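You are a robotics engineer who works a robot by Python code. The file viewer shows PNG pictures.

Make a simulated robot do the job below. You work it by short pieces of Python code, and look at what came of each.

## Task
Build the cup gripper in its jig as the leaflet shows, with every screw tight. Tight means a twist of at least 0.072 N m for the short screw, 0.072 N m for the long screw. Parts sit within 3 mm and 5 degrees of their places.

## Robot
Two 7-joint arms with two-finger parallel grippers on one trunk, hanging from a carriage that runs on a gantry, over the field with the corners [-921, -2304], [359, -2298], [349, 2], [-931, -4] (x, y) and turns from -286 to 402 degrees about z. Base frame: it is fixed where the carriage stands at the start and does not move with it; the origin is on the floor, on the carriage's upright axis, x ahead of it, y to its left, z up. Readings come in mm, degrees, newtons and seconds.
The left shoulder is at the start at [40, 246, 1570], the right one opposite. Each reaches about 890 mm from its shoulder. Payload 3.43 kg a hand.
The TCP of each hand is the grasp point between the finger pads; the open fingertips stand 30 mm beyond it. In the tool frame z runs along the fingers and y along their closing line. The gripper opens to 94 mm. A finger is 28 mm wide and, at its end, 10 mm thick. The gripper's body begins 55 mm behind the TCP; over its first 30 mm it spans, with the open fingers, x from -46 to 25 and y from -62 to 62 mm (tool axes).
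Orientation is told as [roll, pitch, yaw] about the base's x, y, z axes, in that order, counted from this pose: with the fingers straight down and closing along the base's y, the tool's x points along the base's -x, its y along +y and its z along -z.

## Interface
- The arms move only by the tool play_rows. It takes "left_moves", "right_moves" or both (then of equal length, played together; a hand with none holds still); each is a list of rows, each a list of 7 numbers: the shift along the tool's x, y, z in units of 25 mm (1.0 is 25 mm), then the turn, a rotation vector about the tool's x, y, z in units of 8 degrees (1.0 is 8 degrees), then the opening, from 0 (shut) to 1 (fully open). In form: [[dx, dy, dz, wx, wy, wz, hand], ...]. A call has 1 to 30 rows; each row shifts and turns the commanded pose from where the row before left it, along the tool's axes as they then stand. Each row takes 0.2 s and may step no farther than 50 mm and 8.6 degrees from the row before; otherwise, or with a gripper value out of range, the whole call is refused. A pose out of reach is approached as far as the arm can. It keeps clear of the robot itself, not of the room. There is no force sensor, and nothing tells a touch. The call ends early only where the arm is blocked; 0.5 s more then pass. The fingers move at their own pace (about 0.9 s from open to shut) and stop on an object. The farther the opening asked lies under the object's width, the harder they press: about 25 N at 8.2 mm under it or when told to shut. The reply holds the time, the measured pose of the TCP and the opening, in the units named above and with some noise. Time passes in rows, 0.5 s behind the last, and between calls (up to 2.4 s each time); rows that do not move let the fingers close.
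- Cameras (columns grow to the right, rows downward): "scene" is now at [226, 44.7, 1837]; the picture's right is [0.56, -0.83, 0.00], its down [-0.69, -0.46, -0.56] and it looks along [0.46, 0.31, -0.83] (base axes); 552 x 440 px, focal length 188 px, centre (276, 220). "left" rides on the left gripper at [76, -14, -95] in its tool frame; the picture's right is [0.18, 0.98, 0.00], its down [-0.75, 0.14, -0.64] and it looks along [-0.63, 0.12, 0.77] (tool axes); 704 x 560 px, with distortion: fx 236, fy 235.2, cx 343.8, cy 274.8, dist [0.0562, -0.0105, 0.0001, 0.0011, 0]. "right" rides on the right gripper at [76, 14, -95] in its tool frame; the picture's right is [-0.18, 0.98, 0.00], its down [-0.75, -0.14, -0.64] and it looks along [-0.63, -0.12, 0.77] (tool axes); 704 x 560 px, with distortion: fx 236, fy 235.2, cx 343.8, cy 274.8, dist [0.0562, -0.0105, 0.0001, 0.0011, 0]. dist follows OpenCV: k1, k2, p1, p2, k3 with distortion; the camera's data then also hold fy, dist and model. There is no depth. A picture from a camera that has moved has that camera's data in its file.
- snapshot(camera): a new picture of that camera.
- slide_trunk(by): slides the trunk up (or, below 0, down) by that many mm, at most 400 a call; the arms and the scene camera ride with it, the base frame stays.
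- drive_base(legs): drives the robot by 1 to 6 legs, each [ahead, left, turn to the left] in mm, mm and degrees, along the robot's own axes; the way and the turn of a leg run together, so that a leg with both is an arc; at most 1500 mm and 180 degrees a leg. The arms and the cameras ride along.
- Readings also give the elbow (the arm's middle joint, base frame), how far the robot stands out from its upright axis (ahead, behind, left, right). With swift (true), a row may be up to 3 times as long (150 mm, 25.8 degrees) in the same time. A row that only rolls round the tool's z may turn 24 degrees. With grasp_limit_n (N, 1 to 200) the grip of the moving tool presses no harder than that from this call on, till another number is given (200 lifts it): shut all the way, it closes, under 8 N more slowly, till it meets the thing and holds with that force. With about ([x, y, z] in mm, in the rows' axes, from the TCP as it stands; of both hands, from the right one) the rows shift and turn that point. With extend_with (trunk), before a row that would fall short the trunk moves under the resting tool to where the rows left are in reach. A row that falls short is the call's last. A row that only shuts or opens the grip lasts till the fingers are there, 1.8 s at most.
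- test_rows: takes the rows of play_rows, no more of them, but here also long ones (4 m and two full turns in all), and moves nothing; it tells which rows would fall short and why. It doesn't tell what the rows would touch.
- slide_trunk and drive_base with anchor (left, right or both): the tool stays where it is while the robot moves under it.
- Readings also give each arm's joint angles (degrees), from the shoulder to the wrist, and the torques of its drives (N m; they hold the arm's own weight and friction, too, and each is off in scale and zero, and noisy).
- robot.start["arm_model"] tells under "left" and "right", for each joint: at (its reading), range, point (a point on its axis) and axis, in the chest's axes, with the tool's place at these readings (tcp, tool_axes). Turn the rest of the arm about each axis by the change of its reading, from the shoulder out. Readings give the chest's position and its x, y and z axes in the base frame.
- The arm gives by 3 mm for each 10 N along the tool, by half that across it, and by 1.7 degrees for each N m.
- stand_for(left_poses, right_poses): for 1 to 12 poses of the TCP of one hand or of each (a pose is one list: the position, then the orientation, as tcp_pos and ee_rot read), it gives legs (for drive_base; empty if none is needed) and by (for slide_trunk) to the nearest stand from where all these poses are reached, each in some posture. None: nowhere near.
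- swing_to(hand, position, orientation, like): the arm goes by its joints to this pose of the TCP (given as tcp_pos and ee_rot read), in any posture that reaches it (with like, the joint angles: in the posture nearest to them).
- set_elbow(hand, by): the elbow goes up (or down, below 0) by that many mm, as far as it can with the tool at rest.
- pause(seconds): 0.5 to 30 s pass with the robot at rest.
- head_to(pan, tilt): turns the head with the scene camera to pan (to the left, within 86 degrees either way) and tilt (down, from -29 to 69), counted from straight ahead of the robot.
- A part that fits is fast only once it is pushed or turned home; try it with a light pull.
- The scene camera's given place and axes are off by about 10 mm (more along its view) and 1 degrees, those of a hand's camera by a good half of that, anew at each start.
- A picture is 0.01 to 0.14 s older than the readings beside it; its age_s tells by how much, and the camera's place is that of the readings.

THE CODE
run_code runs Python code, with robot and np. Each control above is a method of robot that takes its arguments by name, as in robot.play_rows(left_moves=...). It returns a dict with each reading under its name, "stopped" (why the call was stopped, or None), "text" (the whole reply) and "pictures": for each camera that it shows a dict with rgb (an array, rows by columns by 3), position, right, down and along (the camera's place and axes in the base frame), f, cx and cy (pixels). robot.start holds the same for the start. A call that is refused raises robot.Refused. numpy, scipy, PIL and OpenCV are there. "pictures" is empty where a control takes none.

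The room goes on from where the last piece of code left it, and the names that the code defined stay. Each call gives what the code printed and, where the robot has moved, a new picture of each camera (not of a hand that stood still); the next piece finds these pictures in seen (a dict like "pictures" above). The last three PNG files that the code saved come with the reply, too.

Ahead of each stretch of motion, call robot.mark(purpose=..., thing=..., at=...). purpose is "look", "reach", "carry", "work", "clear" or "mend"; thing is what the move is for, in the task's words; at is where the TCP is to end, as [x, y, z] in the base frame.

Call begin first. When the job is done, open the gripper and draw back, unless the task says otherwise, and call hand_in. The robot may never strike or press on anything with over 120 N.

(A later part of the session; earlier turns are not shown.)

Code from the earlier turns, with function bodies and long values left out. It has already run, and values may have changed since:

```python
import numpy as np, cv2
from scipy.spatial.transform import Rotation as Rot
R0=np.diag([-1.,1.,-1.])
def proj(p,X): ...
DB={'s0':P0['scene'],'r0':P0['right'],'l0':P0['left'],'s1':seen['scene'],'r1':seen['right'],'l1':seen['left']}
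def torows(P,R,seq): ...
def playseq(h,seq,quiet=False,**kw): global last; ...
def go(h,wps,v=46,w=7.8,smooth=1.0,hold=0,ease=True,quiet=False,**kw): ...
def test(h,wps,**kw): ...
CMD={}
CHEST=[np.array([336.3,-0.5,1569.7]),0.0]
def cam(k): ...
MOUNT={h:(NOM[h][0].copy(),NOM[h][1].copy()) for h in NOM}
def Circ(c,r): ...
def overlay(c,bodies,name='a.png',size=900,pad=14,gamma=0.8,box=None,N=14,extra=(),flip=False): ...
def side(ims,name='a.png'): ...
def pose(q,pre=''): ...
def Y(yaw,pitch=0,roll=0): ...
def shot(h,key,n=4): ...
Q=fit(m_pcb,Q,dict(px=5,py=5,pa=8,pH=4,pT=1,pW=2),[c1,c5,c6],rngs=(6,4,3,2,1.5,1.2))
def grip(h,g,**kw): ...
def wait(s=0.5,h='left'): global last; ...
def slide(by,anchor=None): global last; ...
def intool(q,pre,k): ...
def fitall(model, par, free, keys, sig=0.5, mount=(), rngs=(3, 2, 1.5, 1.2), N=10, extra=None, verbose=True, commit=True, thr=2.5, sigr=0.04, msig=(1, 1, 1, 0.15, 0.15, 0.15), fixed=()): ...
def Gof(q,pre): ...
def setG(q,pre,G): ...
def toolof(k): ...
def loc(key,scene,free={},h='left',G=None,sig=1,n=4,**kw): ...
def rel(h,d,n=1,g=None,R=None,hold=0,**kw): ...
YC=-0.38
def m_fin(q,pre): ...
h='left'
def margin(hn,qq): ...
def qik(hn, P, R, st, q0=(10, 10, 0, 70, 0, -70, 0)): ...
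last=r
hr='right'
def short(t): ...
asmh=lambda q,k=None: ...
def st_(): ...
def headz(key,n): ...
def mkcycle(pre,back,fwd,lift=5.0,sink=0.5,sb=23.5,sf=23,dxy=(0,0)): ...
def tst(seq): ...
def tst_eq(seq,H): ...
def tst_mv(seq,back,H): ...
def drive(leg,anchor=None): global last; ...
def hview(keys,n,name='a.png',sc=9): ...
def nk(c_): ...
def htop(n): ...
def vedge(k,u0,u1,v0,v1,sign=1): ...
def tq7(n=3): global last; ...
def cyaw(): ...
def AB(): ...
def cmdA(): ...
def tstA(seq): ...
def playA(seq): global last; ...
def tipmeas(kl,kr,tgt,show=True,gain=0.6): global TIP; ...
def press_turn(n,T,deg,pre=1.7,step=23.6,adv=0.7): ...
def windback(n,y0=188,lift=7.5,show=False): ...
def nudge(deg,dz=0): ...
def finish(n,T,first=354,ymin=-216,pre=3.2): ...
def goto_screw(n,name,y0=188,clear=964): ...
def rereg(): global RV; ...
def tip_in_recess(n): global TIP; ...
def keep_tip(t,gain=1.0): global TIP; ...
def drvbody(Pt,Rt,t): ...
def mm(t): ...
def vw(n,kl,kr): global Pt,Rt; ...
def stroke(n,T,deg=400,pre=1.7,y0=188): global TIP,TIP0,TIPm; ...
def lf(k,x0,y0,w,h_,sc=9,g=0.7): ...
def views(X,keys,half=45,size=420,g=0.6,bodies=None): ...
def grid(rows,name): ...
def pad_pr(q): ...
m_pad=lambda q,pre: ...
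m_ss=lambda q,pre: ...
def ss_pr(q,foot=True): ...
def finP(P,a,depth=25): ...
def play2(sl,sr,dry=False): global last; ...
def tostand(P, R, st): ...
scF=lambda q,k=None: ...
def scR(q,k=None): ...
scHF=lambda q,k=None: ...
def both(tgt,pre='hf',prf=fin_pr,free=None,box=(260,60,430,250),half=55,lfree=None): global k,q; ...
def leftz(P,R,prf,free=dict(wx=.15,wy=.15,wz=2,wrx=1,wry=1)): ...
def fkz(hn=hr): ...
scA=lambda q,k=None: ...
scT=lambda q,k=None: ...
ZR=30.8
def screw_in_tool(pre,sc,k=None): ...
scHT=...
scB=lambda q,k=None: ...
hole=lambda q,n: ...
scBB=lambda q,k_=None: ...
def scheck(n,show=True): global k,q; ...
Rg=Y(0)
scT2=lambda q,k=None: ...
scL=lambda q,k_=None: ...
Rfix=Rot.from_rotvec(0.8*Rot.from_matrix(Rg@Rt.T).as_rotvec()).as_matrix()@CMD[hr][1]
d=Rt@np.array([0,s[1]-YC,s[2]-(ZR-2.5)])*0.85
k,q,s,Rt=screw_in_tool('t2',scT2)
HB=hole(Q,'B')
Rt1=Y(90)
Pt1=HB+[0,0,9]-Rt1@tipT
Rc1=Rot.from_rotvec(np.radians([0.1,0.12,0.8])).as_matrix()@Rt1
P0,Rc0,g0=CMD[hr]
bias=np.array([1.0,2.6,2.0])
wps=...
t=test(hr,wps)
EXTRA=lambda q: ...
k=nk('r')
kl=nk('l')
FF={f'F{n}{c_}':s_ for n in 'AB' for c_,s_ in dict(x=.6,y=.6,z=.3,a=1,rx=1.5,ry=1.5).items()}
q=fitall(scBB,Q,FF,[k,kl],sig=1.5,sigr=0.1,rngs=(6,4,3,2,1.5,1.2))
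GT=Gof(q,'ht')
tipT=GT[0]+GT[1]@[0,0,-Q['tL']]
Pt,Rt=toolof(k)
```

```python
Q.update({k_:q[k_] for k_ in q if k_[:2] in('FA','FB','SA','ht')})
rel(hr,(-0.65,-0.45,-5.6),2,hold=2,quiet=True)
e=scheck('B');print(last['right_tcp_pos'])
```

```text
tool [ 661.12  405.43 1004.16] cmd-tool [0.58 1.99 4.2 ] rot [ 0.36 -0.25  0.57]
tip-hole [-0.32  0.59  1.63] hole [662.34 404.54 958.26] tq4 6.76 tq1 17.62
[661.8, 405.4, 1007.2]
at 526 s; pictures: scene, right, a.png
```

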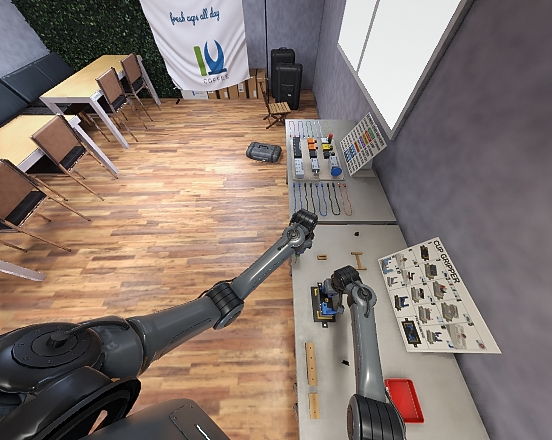

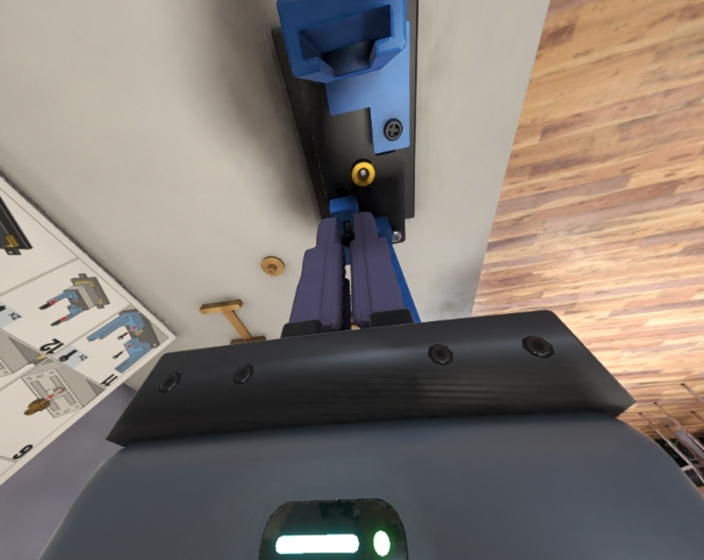

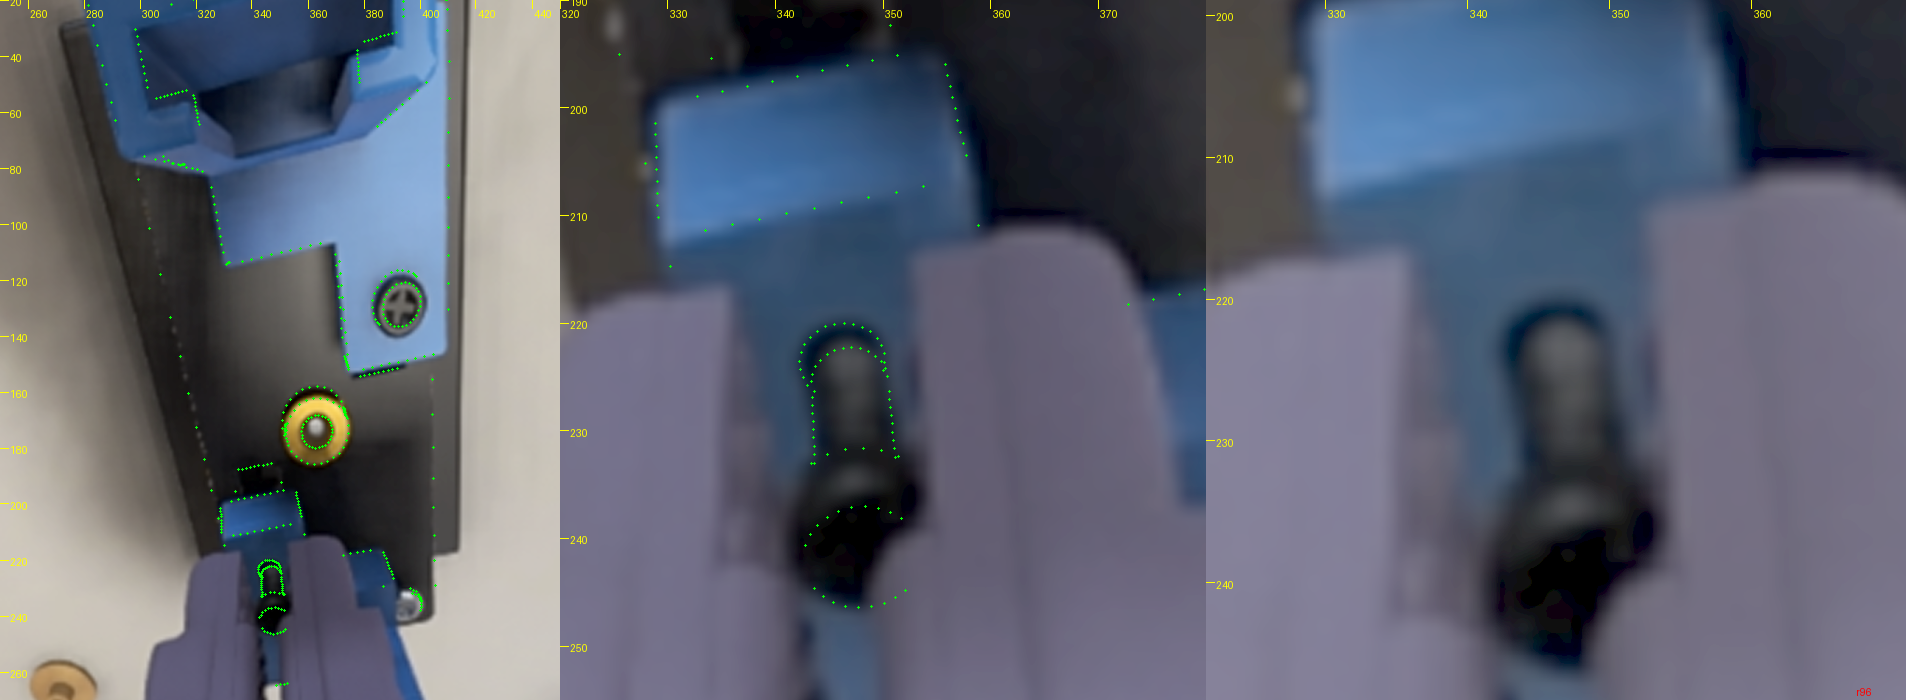

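```python
P0,Rc0,g0=CMD[hr];c_=np.array([0.3,-0.15,0])
seq=[(P0+c_+[0,0,dz],Rc0,g0) for dz in(-0.8,-2.0,-3.6,-5.4)]
playseq(hr,seq+[seq[-1]],quiet=True)
e=scheck('B');print(last['right_tcp_pos'])
```

```text
tool [661.04 405.45 998.13] cmd-tool [0.96 1.81 4.82] rot [ 0.15 -0.4   0.44]
tip-hole [-0.34  0.47 -4.4 ] hole [662.17 404.86 958.26] tq4 6.14 tq1 16.36
[661.6, 404.4, 1002.3]
at 527 s; pictures: scene, right, a.png
```

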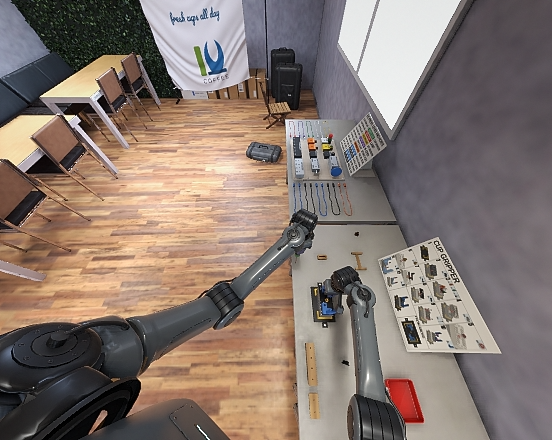

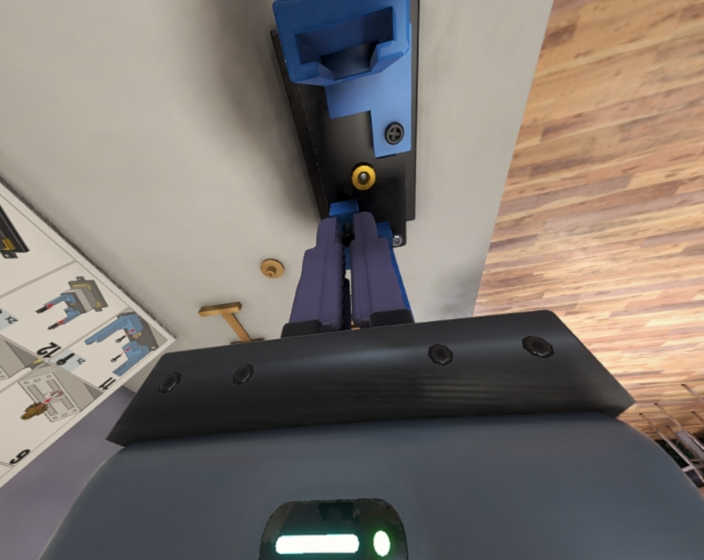

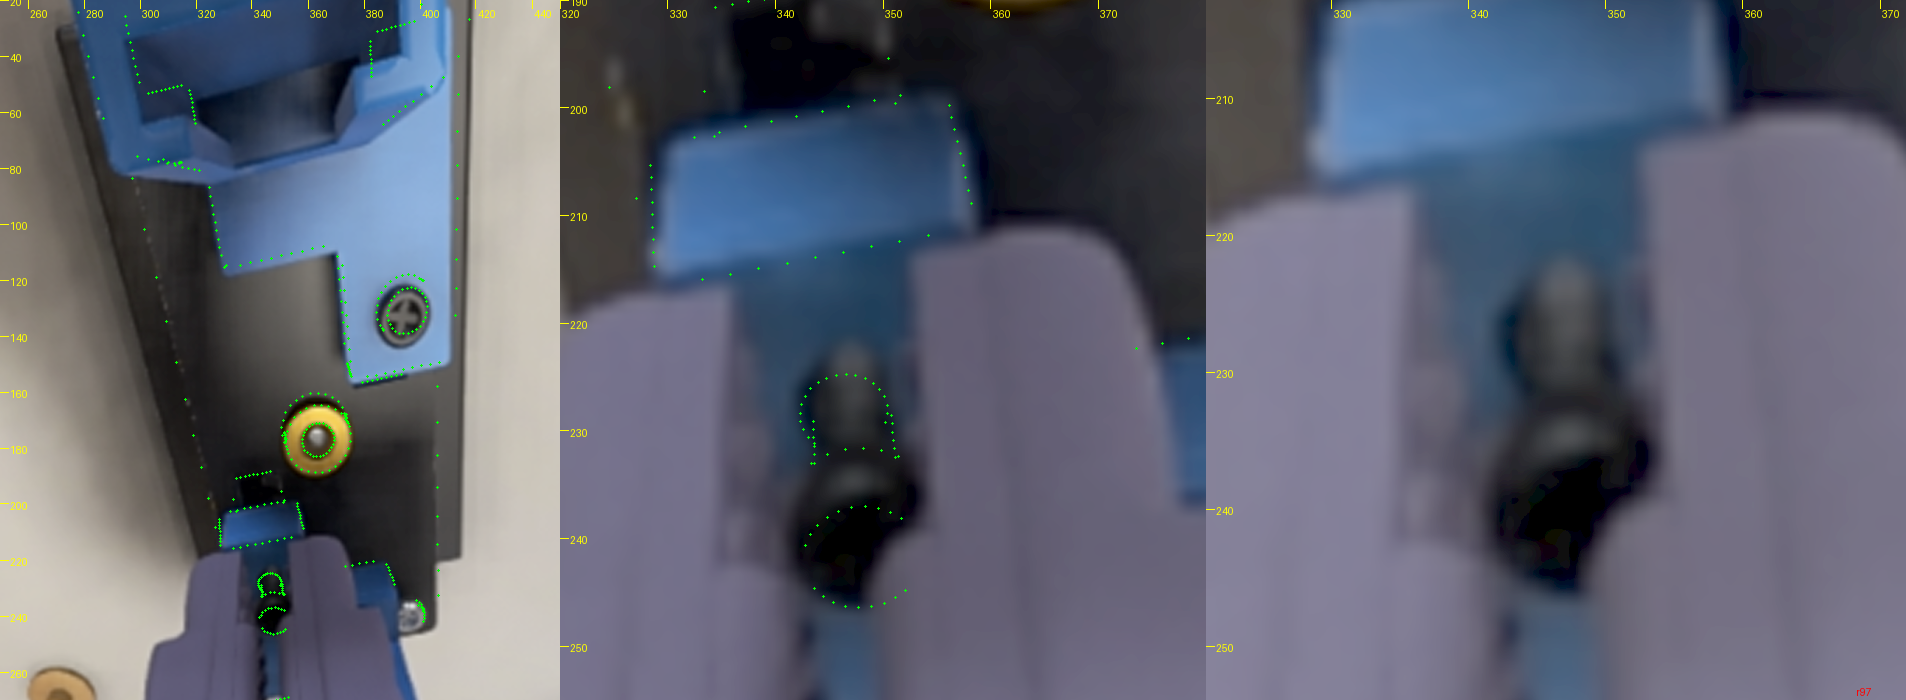

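```python
for kk in ['r95','r96','r97']: DB[kk].pop('tool',None)
Qt=dict(Q);Qt.update(FAz=941.2,FBz=941.2,SAz=961.8)
FF={f'F{n}{c_}':s_ for n in 'AB' for c_,s_ in dict(x=.8,y=.8,z=.1,a=1,rx=1.5,ry=1.5).items()};FF.update(SAx=.5,SAy=.5,SAz=1.5)
q=fitall(scBB,Qt,FF,['r95','r96','r97','l181'],sig=0.6,sigr=0.1,rngs=(8,6,4,3,2,1.5,1.2))
ims=[]
for kk in ['r95','r96','r97']:
    q['_tool']=toolof(kk);Pt,Rt=toolof(kk);print(kk,Pt,'tip-hole',Pt+Rt@tipT-hole(q,'B'))
    ims.append([overlay(cam(kk),scBB(q,kk),None,size=520,box=(250,0,450,270)),overlay(cam(kk),scBB(q,kk),None,size=520,box=(325,195,375,250),gamma=0.6)])
grid([[i[0] for i in ims],[i[1] for i in ims]],'a.png')
```

```text
FAx=631.04(0.05) FAy=358.12(0.05) FAz=941.01(0.07) FAa=90.05(0.07) FArx=2.54(0.06) FAry=2.28(0.06) FBx=663.25(0.06) FBy=403.66(0.07) FBz=941.04(0.08) FBa=-89.94(0.16) FBrx=-2.60(0.10) FBry=-2.68(0.13) SAx=631.58(0.06) SAy=357.67(0.06) SAz=961.37(0.16)
   r95 [-1.35 -0.9  -0.81 -0.07  0.01 -0.27] n 361 med 0.31
   r96 [-1.49 -1.22 -0.66 -0.09  0.04 -0.2 ] n 346 med 0.32
   r97 [-1.29 -1.45 -0.32  0.   -0.05 -0.2 ] n 299 med 0.33
   l181 [-1.08 -0.37  1.49  0.01 -0.05 -0.01] n 692 med 0.18
r95 [ 662.11  405.42 1010.93] tip-hole [0.73 0.6  7.84]
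r96 [ 660.96  404.59 1006.3 ] tip-hole [-0.39 -0.16  3.21]
r97 [ 660.78  403.79 1002.11] tip-hole [-0.56 -0.9  -0.98]
at 527 s; pictures: a.png
```

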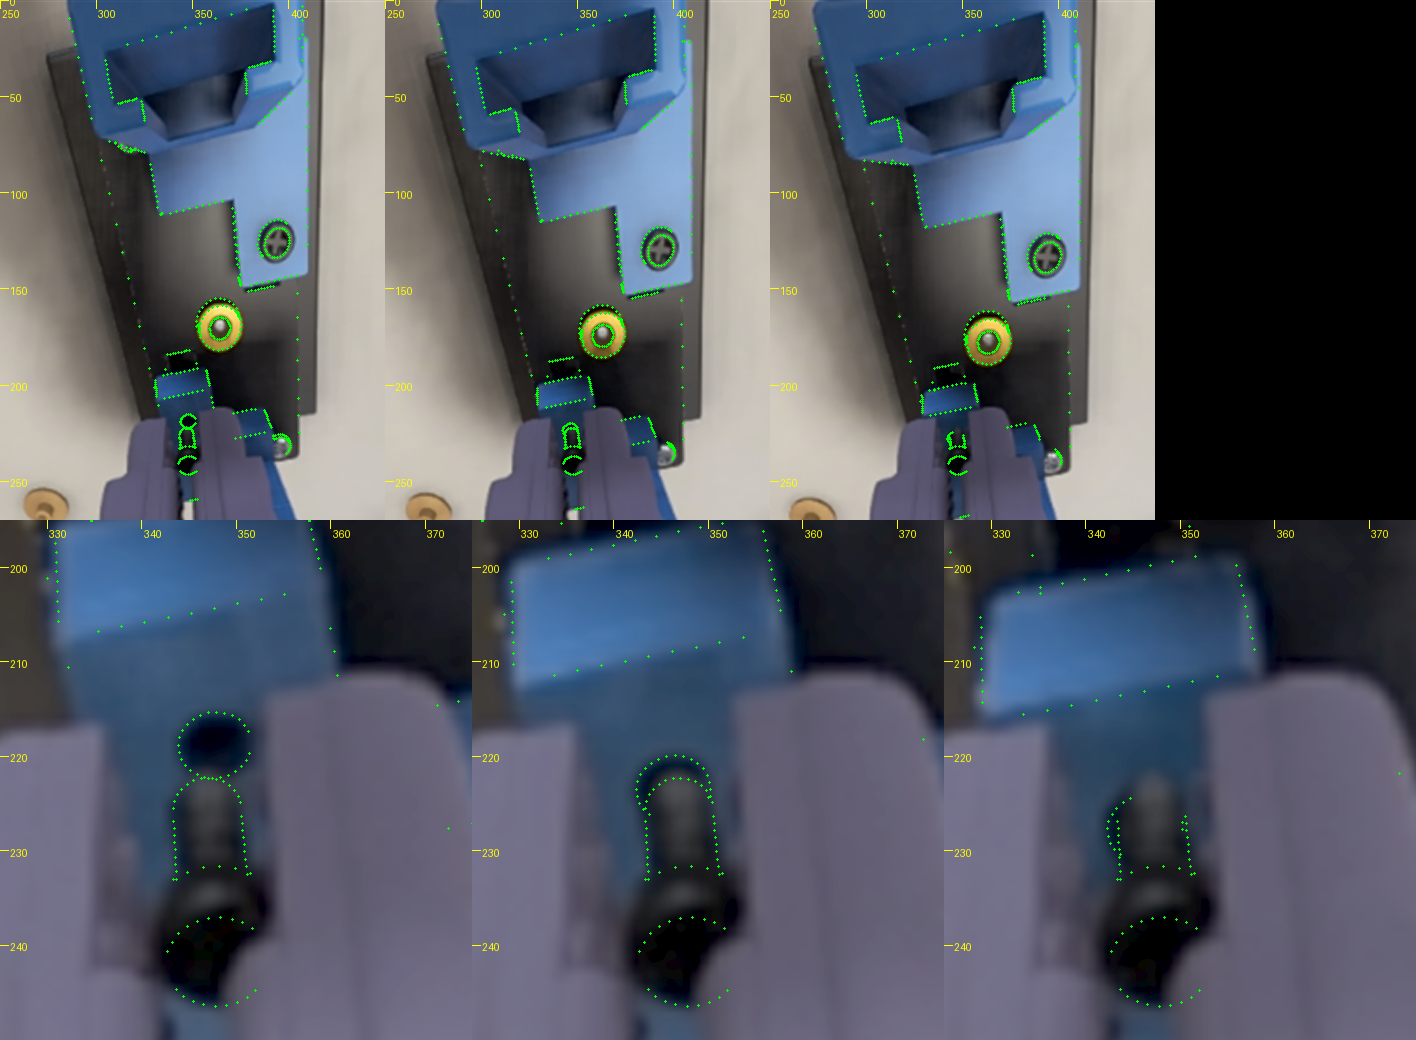

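```python
Q.update({k_:q[k_] for k_ in q if k_[:2] in('FA','FB','SA')})
def scheck(n,show=True):
    global k,q
    k=nk('r');fr={f'F{n}x':.25,f'F{n}y':.25}
    q=loc(k,scB,fr,h=hr,sig=0.8,sigr=0.1,n=8,verbose=0,rngs=(8,6,4,3,2,1.5,1.2))
    Pt,Rt=toolof(k);e=Pt+Rt@tipT-hole(q,n);print('tip-hole',e,'hole',hole(q,n),'tq4',last['right_joint torques'][3],'tq1',last['right_joint torques'][0],last['right_tcp_pos'])
    if show: side([overlay(cam(k),scB(q),None,size=700,box=(250,20,450,270)),overlay(cam(k),scB(q),None,size=700,box=(320,190,380,255),gamma=0.6),views(hole(q,n),[k],half=14,size=700,g=0.5)[0]],'a.png')
    return e
P0,Rc0,g0=CMD[hr];c_=np.array([0.55,1.1,0])
seq=[(P0+c_*0.3+[0,0,2.0],Rc0,g0)]+[(P0+c_+[0,0,dz],Rc0,g0) for dz in(2.0,0.8,-0.6,-2.2)]
playseq(hr,seq+[seq[-1]],quiet=True)
e=scheck('B')
```

```text
tool [661.89 404.91 998.69] cmd-tool [0.66 3.46 2.06] rot [ 0.35 -0.13  0.85]
tip-hole [ 0.64  0.38 -4.4 ] hole [662.26 404.24 958.83] tq4 6.75 tq1 17.78 [661.4, 407.1, 999.6]
at 529 s; pictures: scene, right, a.png
```

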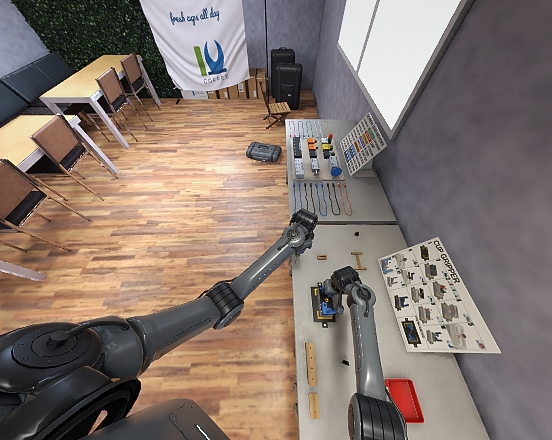

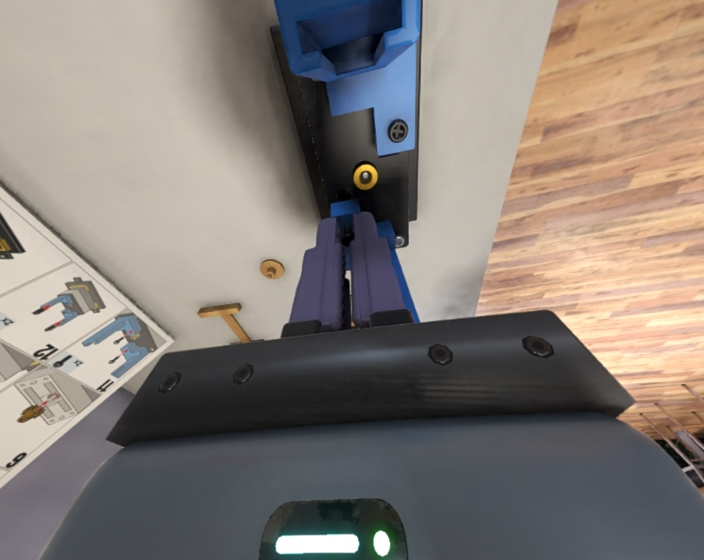

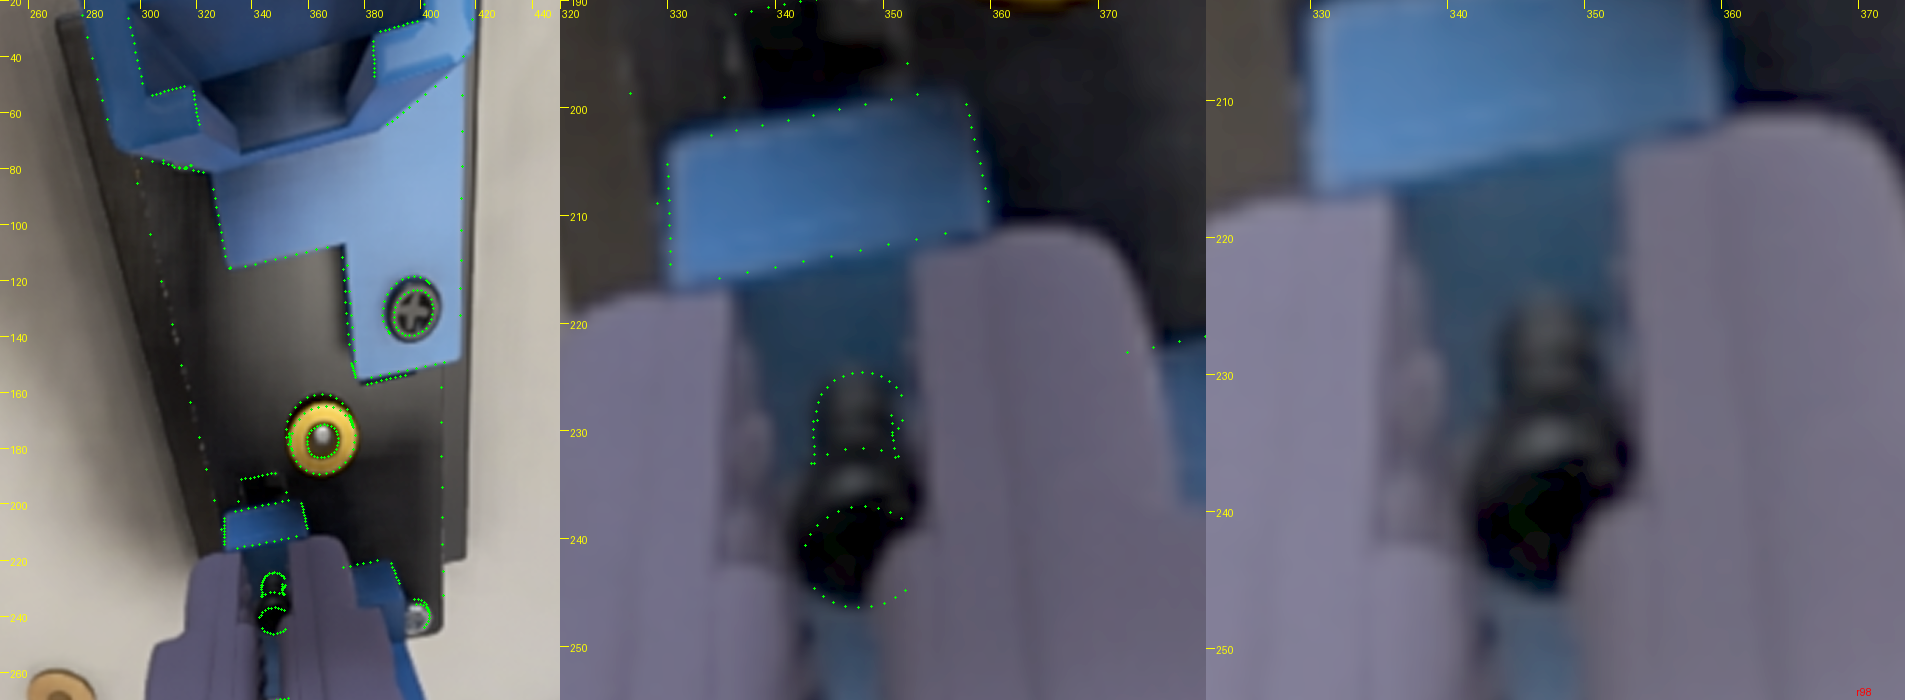

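```python
P0,Rc0,g0=CMD[hr];c_=np.array([-0.1,-0.35,0])
seq=[(P0+c_*f_+[0,0,dz],Rc0,g0) for f_,dz in((1,-1.5),(1,-3.3),(1,-5.2))]
playseq(hr,seq+[seq[-1]],quiet=True)
e=scheck('B')
```

```text
tool [661.6  404.74 993.53] cmd-tool [0.85 3.27 2.02] rot [ 0.34 -0.08  0.87]
tip-hole [ 0.2   0.15 -9.56] hole [662.43 404.31 958.83] tq4 6.63 tq1 18.06 [661.2, 405.4, 994.3]
at 530 s; pictures: scene, right, a.png
```

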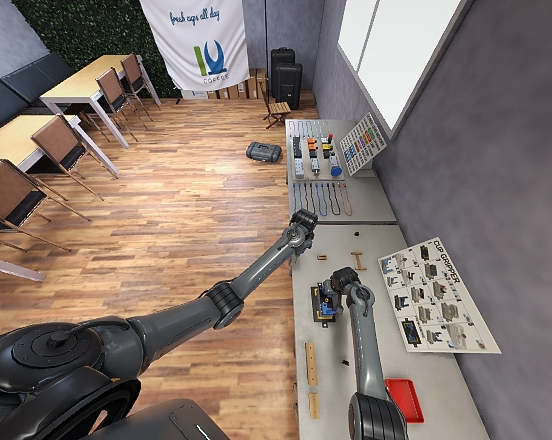

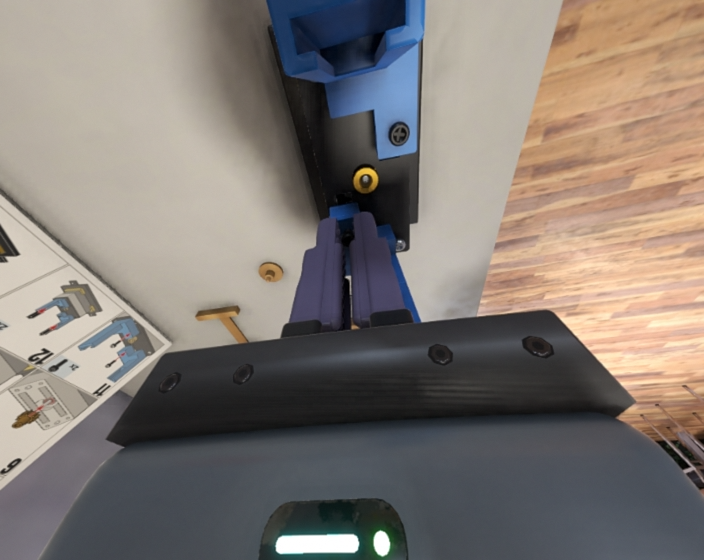

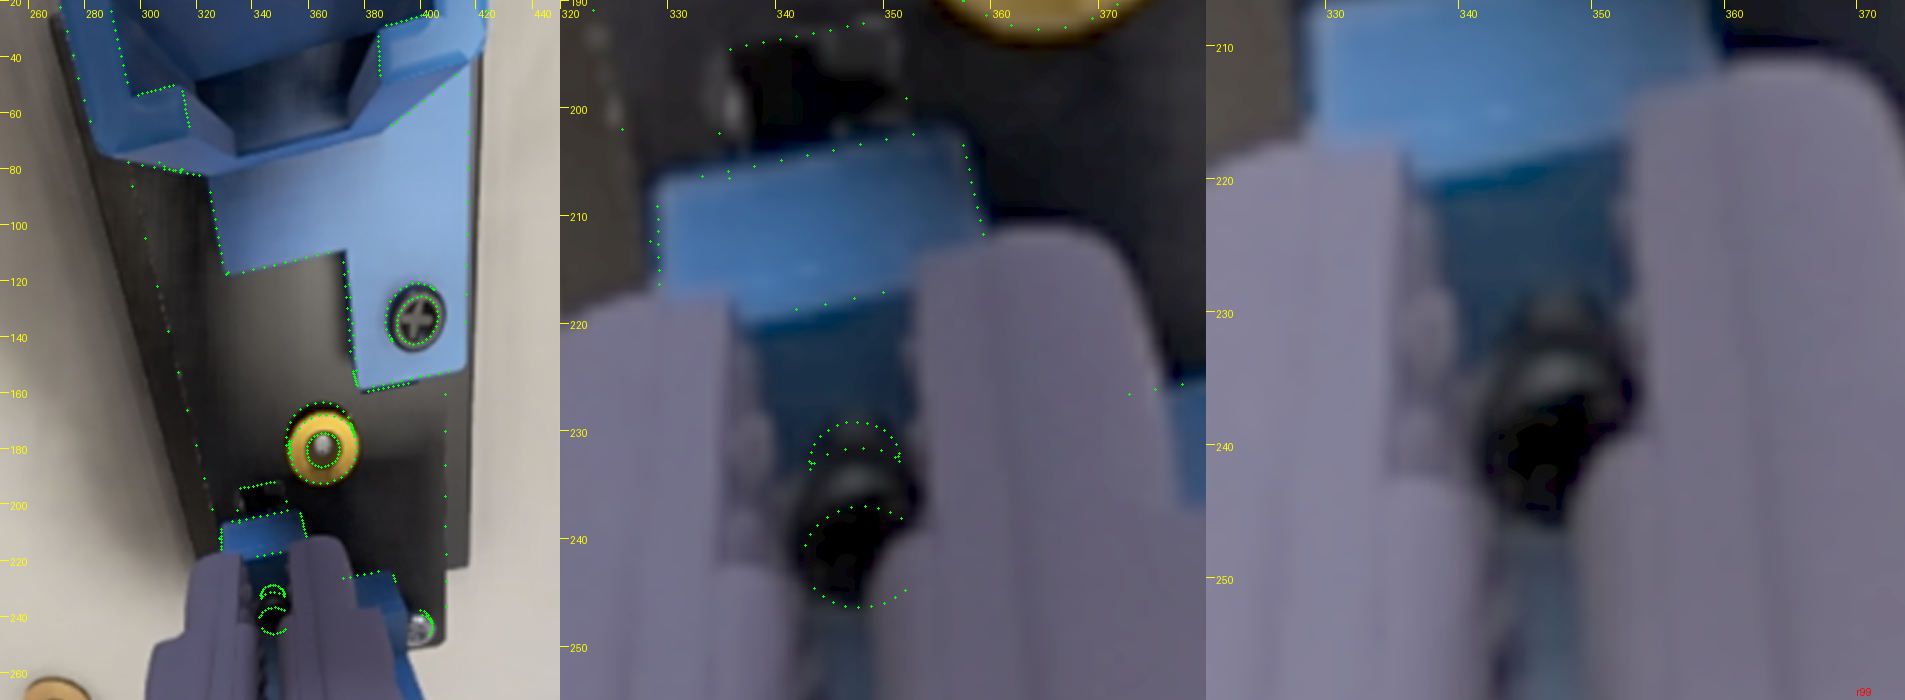

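```python
def yawof(R): return np.degrees(np.arctan2((R@R0.T)[1,0],(R@R0.T)[0,0]))
print(yawof(CMD[h][1]))
def tstroke(P,st,y0=188,y1=-212,via=None):
    Pm,Rm=tostand(P,Y(0),st);off=CHEST[1]-st[3]
    ya=yawof(CMD[h][1]);P0=CMD[h][0]
    seq=[(Pm,Y(ya),0)]
    ys=list(np.linspace(ya,y0+off,5)[1:])+list(np.linspace(y0+off,y1+off,19)[1:])
    seq+=[(Pm,Y(y),0) for y in ys]
    return short(robot.test_rows(left_moves=torows(CMD[h][0],CMD[h][1],seq))['text'])
for st in [(295,-42,1625,43),(275,-60,1625,43),(260,-75,1625,43),(290,-70,1625,47),(310,-70,1625,50),(290,-80,1625,53)]:
    print(st)
    for n,P in [('A',(631.7,357.6,1168)),('B',(662.4,404.5,1168)),('Blow',(662.4,404.5,1155))]:
        print('   ',n,tstroke(P,st)[:170])
```

```text
16.730641002581436
(295, -42, 1625, 43)
    A row 4, 5, 6, 7, 8, 9, 14, 15, 16, 17, 18, 19, 20, 21, 22, 23 (row 4: the arm would meet the other arm; short by 0.0 mm and 34.0 degrees
    B ok
    Blow ok
(275, -60, 1625, 43)
    A row 4, 5, 6, 7, 8, 9 (row 4: the arm would meet the other arm; short by 0.0 mm and 38.0 degrees
    B ok
    Blow ok
(260, -75, 1625, 43)
    A ok
    B ok
    Blow row 23 (row 23: joint 7 at its end (1 is at the shoulder); short by 2.0 mm and 6.0 degrees
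(290, -70, 1625, 47)
    A row 3, 4, 5, 6, 7, 8, 9, 10 (row 3: the arm would meet the other arm; short by 0.0 mm and 15.0 degrees
    B ok
    Blow row 3, 4, 5, 6, 7, 8, 9 (row 3: the arm would meet the robot's body; short by 0.0 mm and 8.0 degrees
(310, -70, 1625, 50)
    A row 1, 2, 3, 4, 5, 6, 7, 8, 9, 10, 11, 12, 13, 14, 15, 16, 17, 18, 19, 20, 21, 22, 23 (row 1: the arm would meet the other arm; short by 13.0 mm and 0.0 degrees; the last
    B row 3, 4, 5, 6, 7, 8, 9, 10 (row 3: the arm would meet the other arm; short by 0.0 mm and 27.0 degrees
    Blow row 3, 4, 5, 6, 7, 8, 9, 10, 11 (row 3: the arm would meet the other arm; short by 0.0 mm and 34.0 degrees
(290, -80, 1625, 53)
    A row 1, 2, 3, 4, 5, 6, 7, 8, 9, 10, 11, 12, 13, 14, 15, 16, 17, 18, 19, 20, 21, 22, 23 (row 1: the arm would meet the other arm; short by 40.0 mm and 0.0 degrees; the last
    B row 2, 3, 4, 5, 6, 7, 8, 9, 10, 11, 12, 23 (row 2: the arm would meet the robot's body; short by 0.0 mm and 12.0 degrees
    Blow row 2, 3, 4, 5, 6, 7, 8, 9, 10, 11, 12, 22, 23 (row 2: the arm would meet the robot's body; short by 0.0 mm and 19.0 degrees
at 530 s; pictures: scene
```

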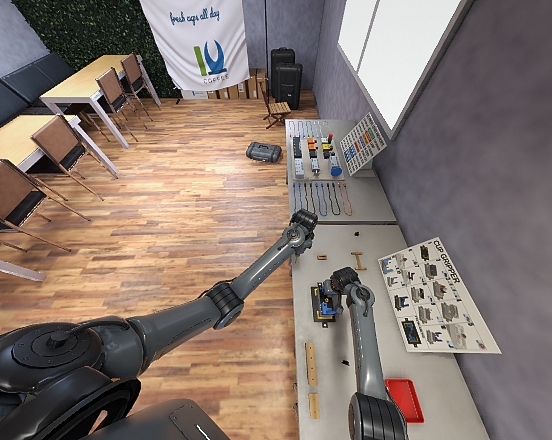

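```python
ST3=(278,-57,1625,43)
mp,mr=MOUNT['right']
def camat(P,R):
    c=dict(cam('r99'));c['position']=np.array(P,float)+R@mp;C=R@mr;c['right'],c['down'],c['along']=C[:,0],C[:,1],C[:,2];return c
for P,yw,pt in [((555,365,1005),85,-55),((560,345,1010),75,-55),((560,340,1020),70,-50),((565,330,1020),65,-45),((565,320,1030),60,-45),((570,320,1030),55,-50),((570,310,1020),50,-55)]:
    R=Y(yw,pt);qq,e=qik(hr,P,R,ST3,q0=(25,0,-20,45,-30,-20,0));c=camat(P,R)
    A=np.array([631.7,357.6,965]);B=np.array([662.4,404.5,965])
    az=lambda X:np.degrees(np.arctan2(*(c['position']-X)[[1,0]]))%360
    print(P,yw,pt,'m %.0f e %.0f'%(margin(hr,qq),e),qq.round(),'cam',c['position'].round(),'az %.0f %.0f'%(az(A),az(B)),'d %.0f %.0f'%(np.linalg.norm(c['position']-A),np.linalg.norm(c['position']-B)),proj(c,A)[0].round(),proj(c,B)[0].round(),'tips',(np.array(P)+R@[0,0,31]).round())
```

```text
(555, 365, 1005) 85 -55 m 24 e 0 [ 32.   1. -91.  47.  13. -12.  53.] cam [535. 251. 999.] az 228 230 d 148 202 [187. 212.] [206. 230.] tips [557. 390. 987.]
(560, 345, 1010) 75 -55 m 26 e 0 [ 30.   3. -93.  53.  21. -22.  56.] cam [ 520.  237. 1004.] az 227 230 d 169 223 [240. 210.] [255. 225.] tips [567. 370. 992.]
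(560, 340, 1020) 70 -50 m 27 e 0 [ 29.   4. -89.  59.  19. -32.  54.] cam [ 511.  235. 1024.] az 225 228 d 182 234 [257. 204.] [272. 223.] tips [ 568.  362. 1000.]
(565, 330, 1020) 65 -45 m 28 e 0 [ 34.   5. -95.  62.  13. -41.  67.] cam [ 507.  231. 1034.] az 226 228 d 190 243 [284. 214.] [298. 234.] tips [574. 350. 998.]
(565, 320, 1030) 60 -45 m 29 e 0 [ 34.   6. -96.  66.  16. -47.  70.] cam [ 499.  226. 1044.] az 225 228 d 203 254 [300. 205.] [314. 226.] tips [ 576.  339. 1008.]
(570, 320, 1030) 55 -50 m 26 e 0 [ 29.   3. -92.  61.  30. -45.  59.] cam [ 496.  232. 1034.] az 223 226 d 198 250 [310. 193.] [326. 212.] tips [ 584.  339. 1010.]
(570, 310, 1020) 50 -55 m 22 e 0 [ 22.  -1. -89.  53.  42. -38.  51.] cam [ 488.  228. 1014.] az 222 225 d 199 252 [327. 197.] [343. 209.] tips [ 586.  329. 1002.]
at 530 s; pictures: none, as the robot has not moved
```

```python
rel(hr,(0,0,-3.6),2,hold=1,quiet=True)
e=scheck('B',show=False)
P0,Rc0,g0=CMD[hr]
robot.mark(purpose='clear',thing='second short screw',at=[float(x) for x in P0+[0,0,80]])
grip(hr,20)
k=nk('r');shot(hr,k,6);kREL=k
Pv,Rv=tostand((557,368,1003),Y(85,-55),ST3);print(Pv)
P0,Rc0,g0=CMD[hr]
wps=[(P0+[0,0,72],Rc0,20,30),(np.array([610,418,1082.]),Y(93,-8),20),(np.array([535,452,1035.]),Y(97,-35),20),(Pv,Rv,20,35)]
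t=test(hr,wps)
side([overlay(cam(kREL),[([Circ((0,0,0),0.01)],np.zeros(3),np.eye(3))],None,size=600,box=(320,200,380,260),gamma=0.6)],'a.png')
```

```text
tool [661.62 404.76 989.59] cmd-tool [0.83 3.25 2.36] rot [0.27 0.04 0.9 ]
tip-hole [  0.8   -0.01 -13.5 ] hole [661.95 404.54 958.83] tq4 6.42 tq1 18.57 [662.2, 405.2, 990.0]
right t=531.2 stop=None P=[662.2 405.1 989.8] rpy=[0.1, 0.1, 90.1] gap=20.0 dP=[-0.25 -2.92 -2.15] dR=[-0.2  -0.02 -0.7 ]
   q=[27.4, -4.4, -23.0, 51.6, -31.8, -76.8, 20.3] tq=[18.16, -5.94, 1.09, 6.41, 0.0, -0.03, -0.11] chestz=1569.1
[503.89 477.91 947.9 ]
11 rows: every row is in reach
at 531 s; pictures: scene, right, a.png
```

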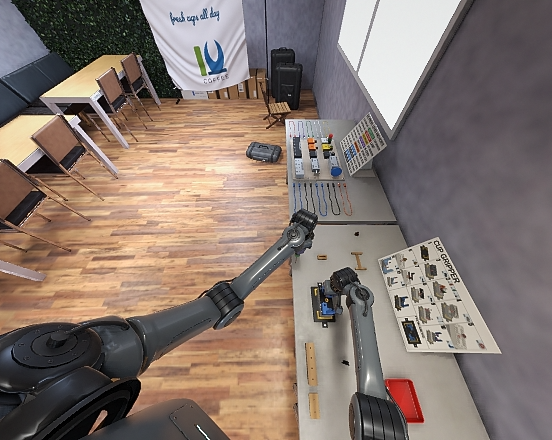

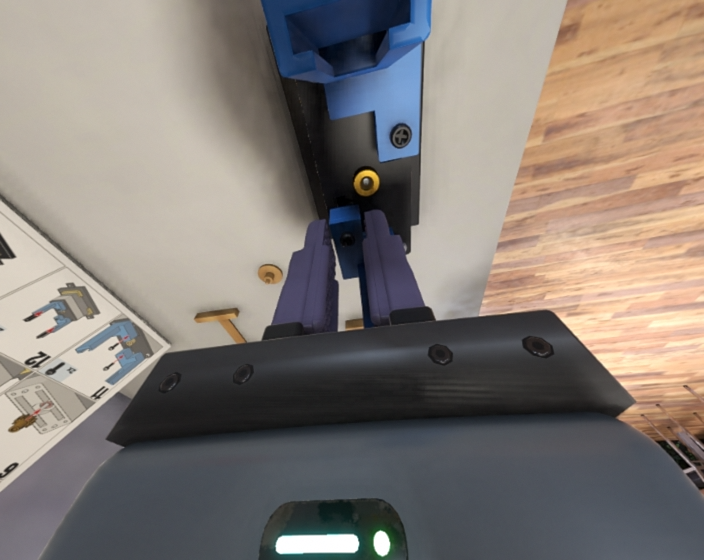

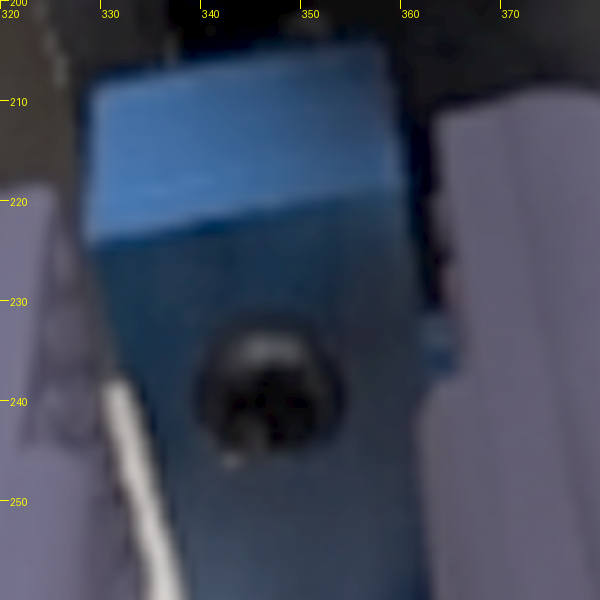

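```python
robot.mark(purpose='clear',thing='second short screw',at=[557.,368.,1003.])
go(hr,wps,smooth=0.4)
for st in [(290,-46,1625,43),(278,-57,1625,43),(280,-65,1625,45)]:
    print(st)
    for n,P in [('A',(631.7,357.6,1170)),('Alow',(631.7,357.6,1155)),('B',(662.4,404.5,1170)),('Blow',(662.4,404.5,1155))]:
        print('   ',n,tstroke(P,st)[:170])
```

```text
right t=533.9 stop=None P=[505.4 475.9 947.2] rpy=[0.5, -54.5, 98.2] gap=20.0 dP=[ 1.51 -2.01 -0.7 ] dR=[-0.54  0.21 -0.27]
   q=[18.6, -3.5, -56.0, 46.9, 2.8, -7.8, 18.5] tq=[12.76, -9.06, 1.73, 6.5, 0.41, 0.53, -0.13] chestz=1569.1
(290, -46, 1625, 43)
    A row 15, 16, 17, 18, 19, 20, 21, 22 (row 15: the arm would meet the robot's body; short by 0.0 mm and 22.0 degrees
    Alow ok
    B ok
    Blow ok
(278, -57, 1625, 43)
    A ok
    Alow ok
    B ok
    Blow ok
(280, -65, 1625, 45)
    A ok
    Alow ok
    B ok
    Blow ok
at 534 s; pictures: scene, right
```

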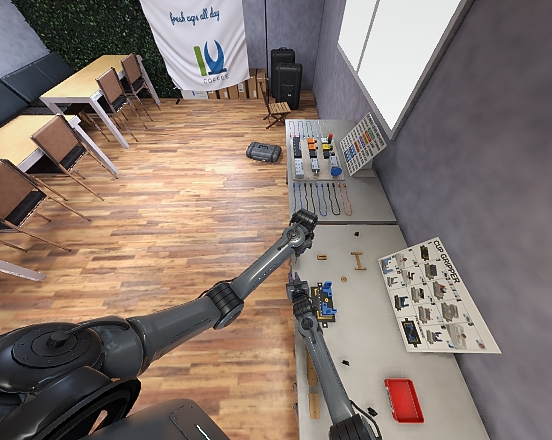

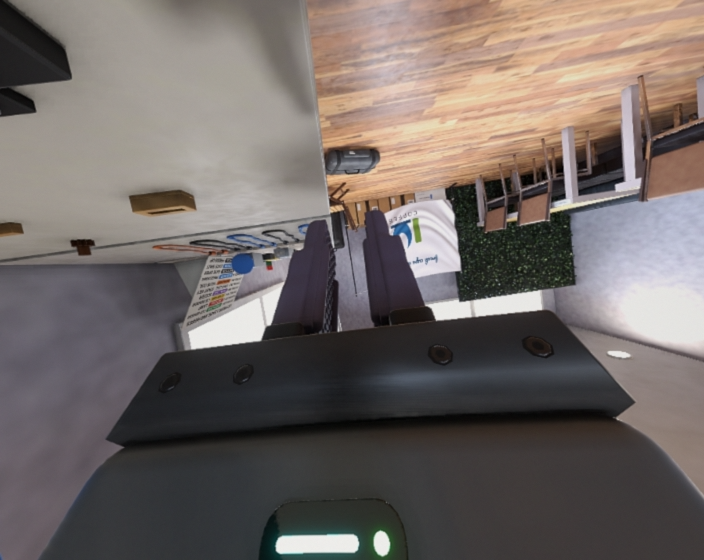

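```python
robot.mark(purpose='work',thing='far short screw',at=[662.4,404.5,1163.])
slide(56)
drive([-79.3,8.0,-13.8])
kl=nk('l');shot(h,kl,8);kr=nk('r');shot(hr,kr,8)
Q.update(SBx=662.3,SBy=404.6,SBz=961.5)
EXTRA=lambda q:m_fin(q,'FB')+m_fin(q,'FA')+m_ss(q,'SA')+m_ss(q,'SB')
scE=lambda q,k=None:asmh(q)+EXTRA(q)
side([overlay(cam(kr),scE(Q),None,size=900,box=(0,60,330,330)),overlay(cam(kl),scE(Q),None,size=700,box=(180,80,380,280))],'a.png')
```

```text
left t=535.2 stop=None P=[ 518.7  561.2 1177.3] rpy=[-0.1, 0.1, 16.1] gap=28.9 dP=[-1.47  3.19  0.4 ] dR=[-0.12  0.07 -0.63]
   q=[26.7, -3.8, -12.3, 72.9, 12.7, -100.2, -40.5] tq=[17.0, -3.41, 0.4, 11.19, 0.02, -0.15, 0.05] chestz=1624.5
right t=535.2 stop=None P=[ 504.4  476.6 1003.8] rpy=[0.3, -54.6, 98.1] gap=20.0 dP=[ 0.51 -1.31 -0.1 ] dR=[-0.42  0.11 -0.53]
   q=[18.9, -2.9, -57.3, 47.8, 3.1, -8.4, 19.7] tq=[12.97, -8.68, 1.93, 6.29, 0.47, 0.53, -0.11] chestz=1624.5
[-779.0, 2.0] [334.5, -1.7, 1624.5] []
chest estimates [array([277.8, -56.9]), array([279.32, -56.51]), array([278.13, -57.35])]
left t=536.7 stop=None P=[ 591.   448.3 1177. ] rpy=[-0.2, 0.1, 2.5] gap=28.9 dP=[1.11 4.87 0.1 ] dR=[-0.2   0.09 -0.63]
   q=[26.8, -3.8, -12.3, 72.8, 12.7, -100.2, -40.6] tq=[16.38, -3.96, 0.27, 11.1, 0.0, 0.01, 0.06] chestz=1624.2
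right t=536.7 stop=None P=[ 555.7  366.2 1003.2] rpy=[0.3, -54.5, 84.6] gap=20.0 dP=[ 0.47 -3.21 -0.7 ] dR=[-0.48  0.22 -0.43]
   q=[18.9, -2.9, -57.3, 47.7, 3.1, -8.4, 19.7] tq=[12.86, -8.88, 1.76, 6.38, 0.53, 0.56, -0.12] chestz=1624.2
heading 43.2738669183737 [array([ 278.26,  -56.92, 1625.9 ]), np.float64(43.2738669183737)] None
at 537 s; pictures: scene, right, left, a.png
```

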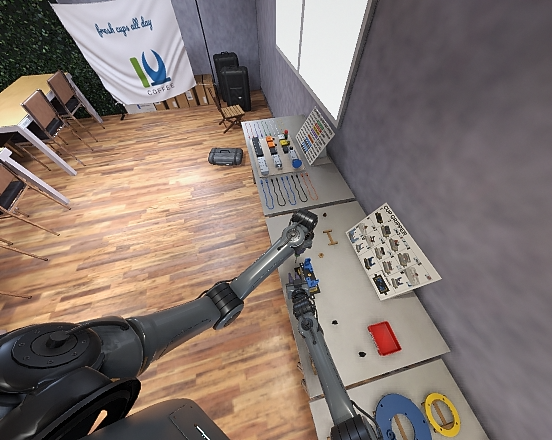

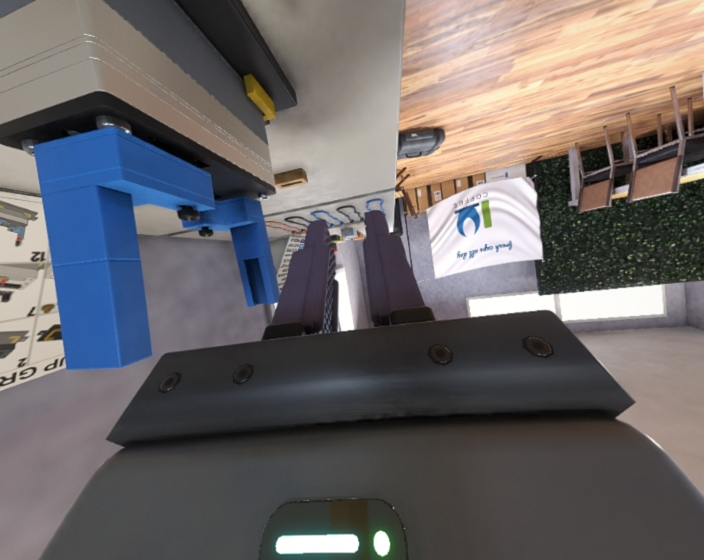

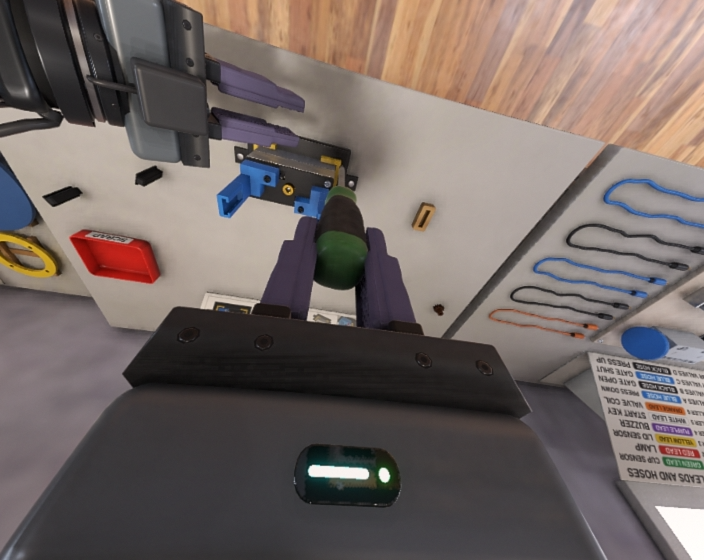

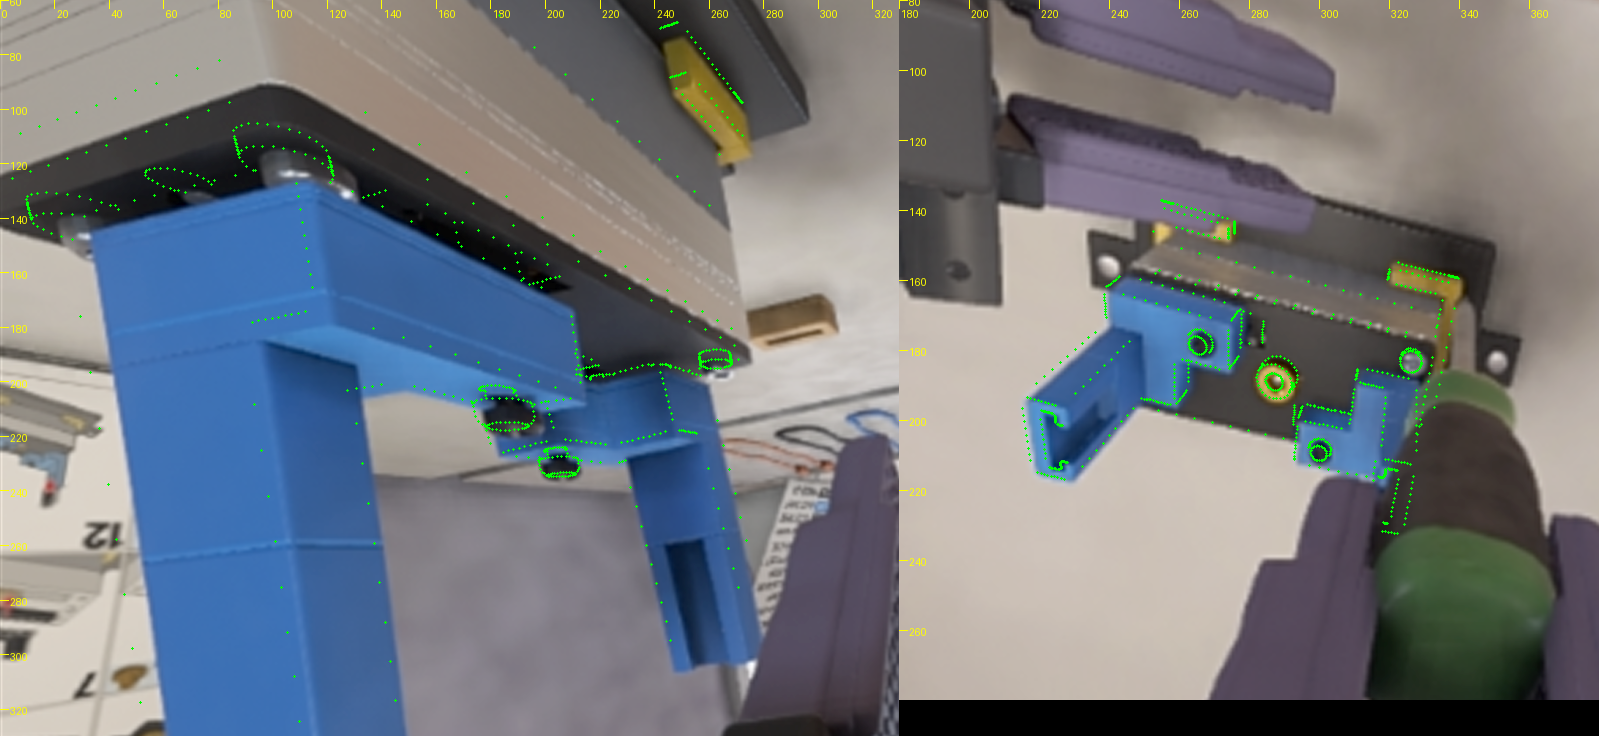

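```python
q=fitall(scE,Q,{},[kr],sig=3,sigr=0.3,rngs=(14,10,8,6,4,3,2,1.5))
FF={f'F{n}{c_}':s_ for n in 'AB' for c_,s_ in dict(x=.8,y=.8,z=.5,a=1,rx=1.5,ry=1.5).items()};FF.update({f'S{n}{c_}':s_ for n in 'AB' for c_,s_ in dict(x=.6,y=.6,z=1.5).items()})
q=fitall(scE,Q,FF,[kr,kl,'l181','r99'],sig=2,sigr=0.2,rngs=(5,4,3,2,1.5,1.2))
print(hole(q,'A'),hole(q,'B'))
side([overlay(cam(kr),scE(q),None,size=900,box=(0,60,330,330)),overlay(cam(kr),scE(q),None,size=730,box=(165,190,225,245),gamma=0.6)],'a.png')
```

```text
r102 [-2.61 -3.41 -1.25 -0.11 -0.52 -0.02] n 513 med 0.38
FAx=631.32(0.06) FAy=357.95(0.05) FAz=940.46(0.06) FAa=89.94(0.08) FArx=2.59(0.06) FAry=2.19(0.08) FBx=663.35(0.08) FBy=403.52(0.08) FBz=940.50(0.08) FBa=-89.74(0.19) FBrx=-2.46(0.10) FBry=-2.05(0.13) SAx=631.76(0.07) SAy=357.48(0.06) SAz=960.88(0.07) SBx=663.00(0.11) SBy=404.11(0.11) SBz=960.96(0.10)
   r102 [-1.43 -3.1  -1.35  0.01 -0.18  0.06] n 472 med 0.23
   l182 [-1.58 -1.76 -0.13  0.17 -0.24  0.17] n 535 med 0.19
   l181 [-0.59 -1.03  1.69  0.17  0.01 -0.03] n 701 med 0.20
   r99 [-0.37 -1.64 -0.95 -0.   -0.05 -0.38] n 278 med 0.32
[632.   357.15 958.26] [662.71 404.29 958.3 ]
at 537 s; pictures: a.png
```

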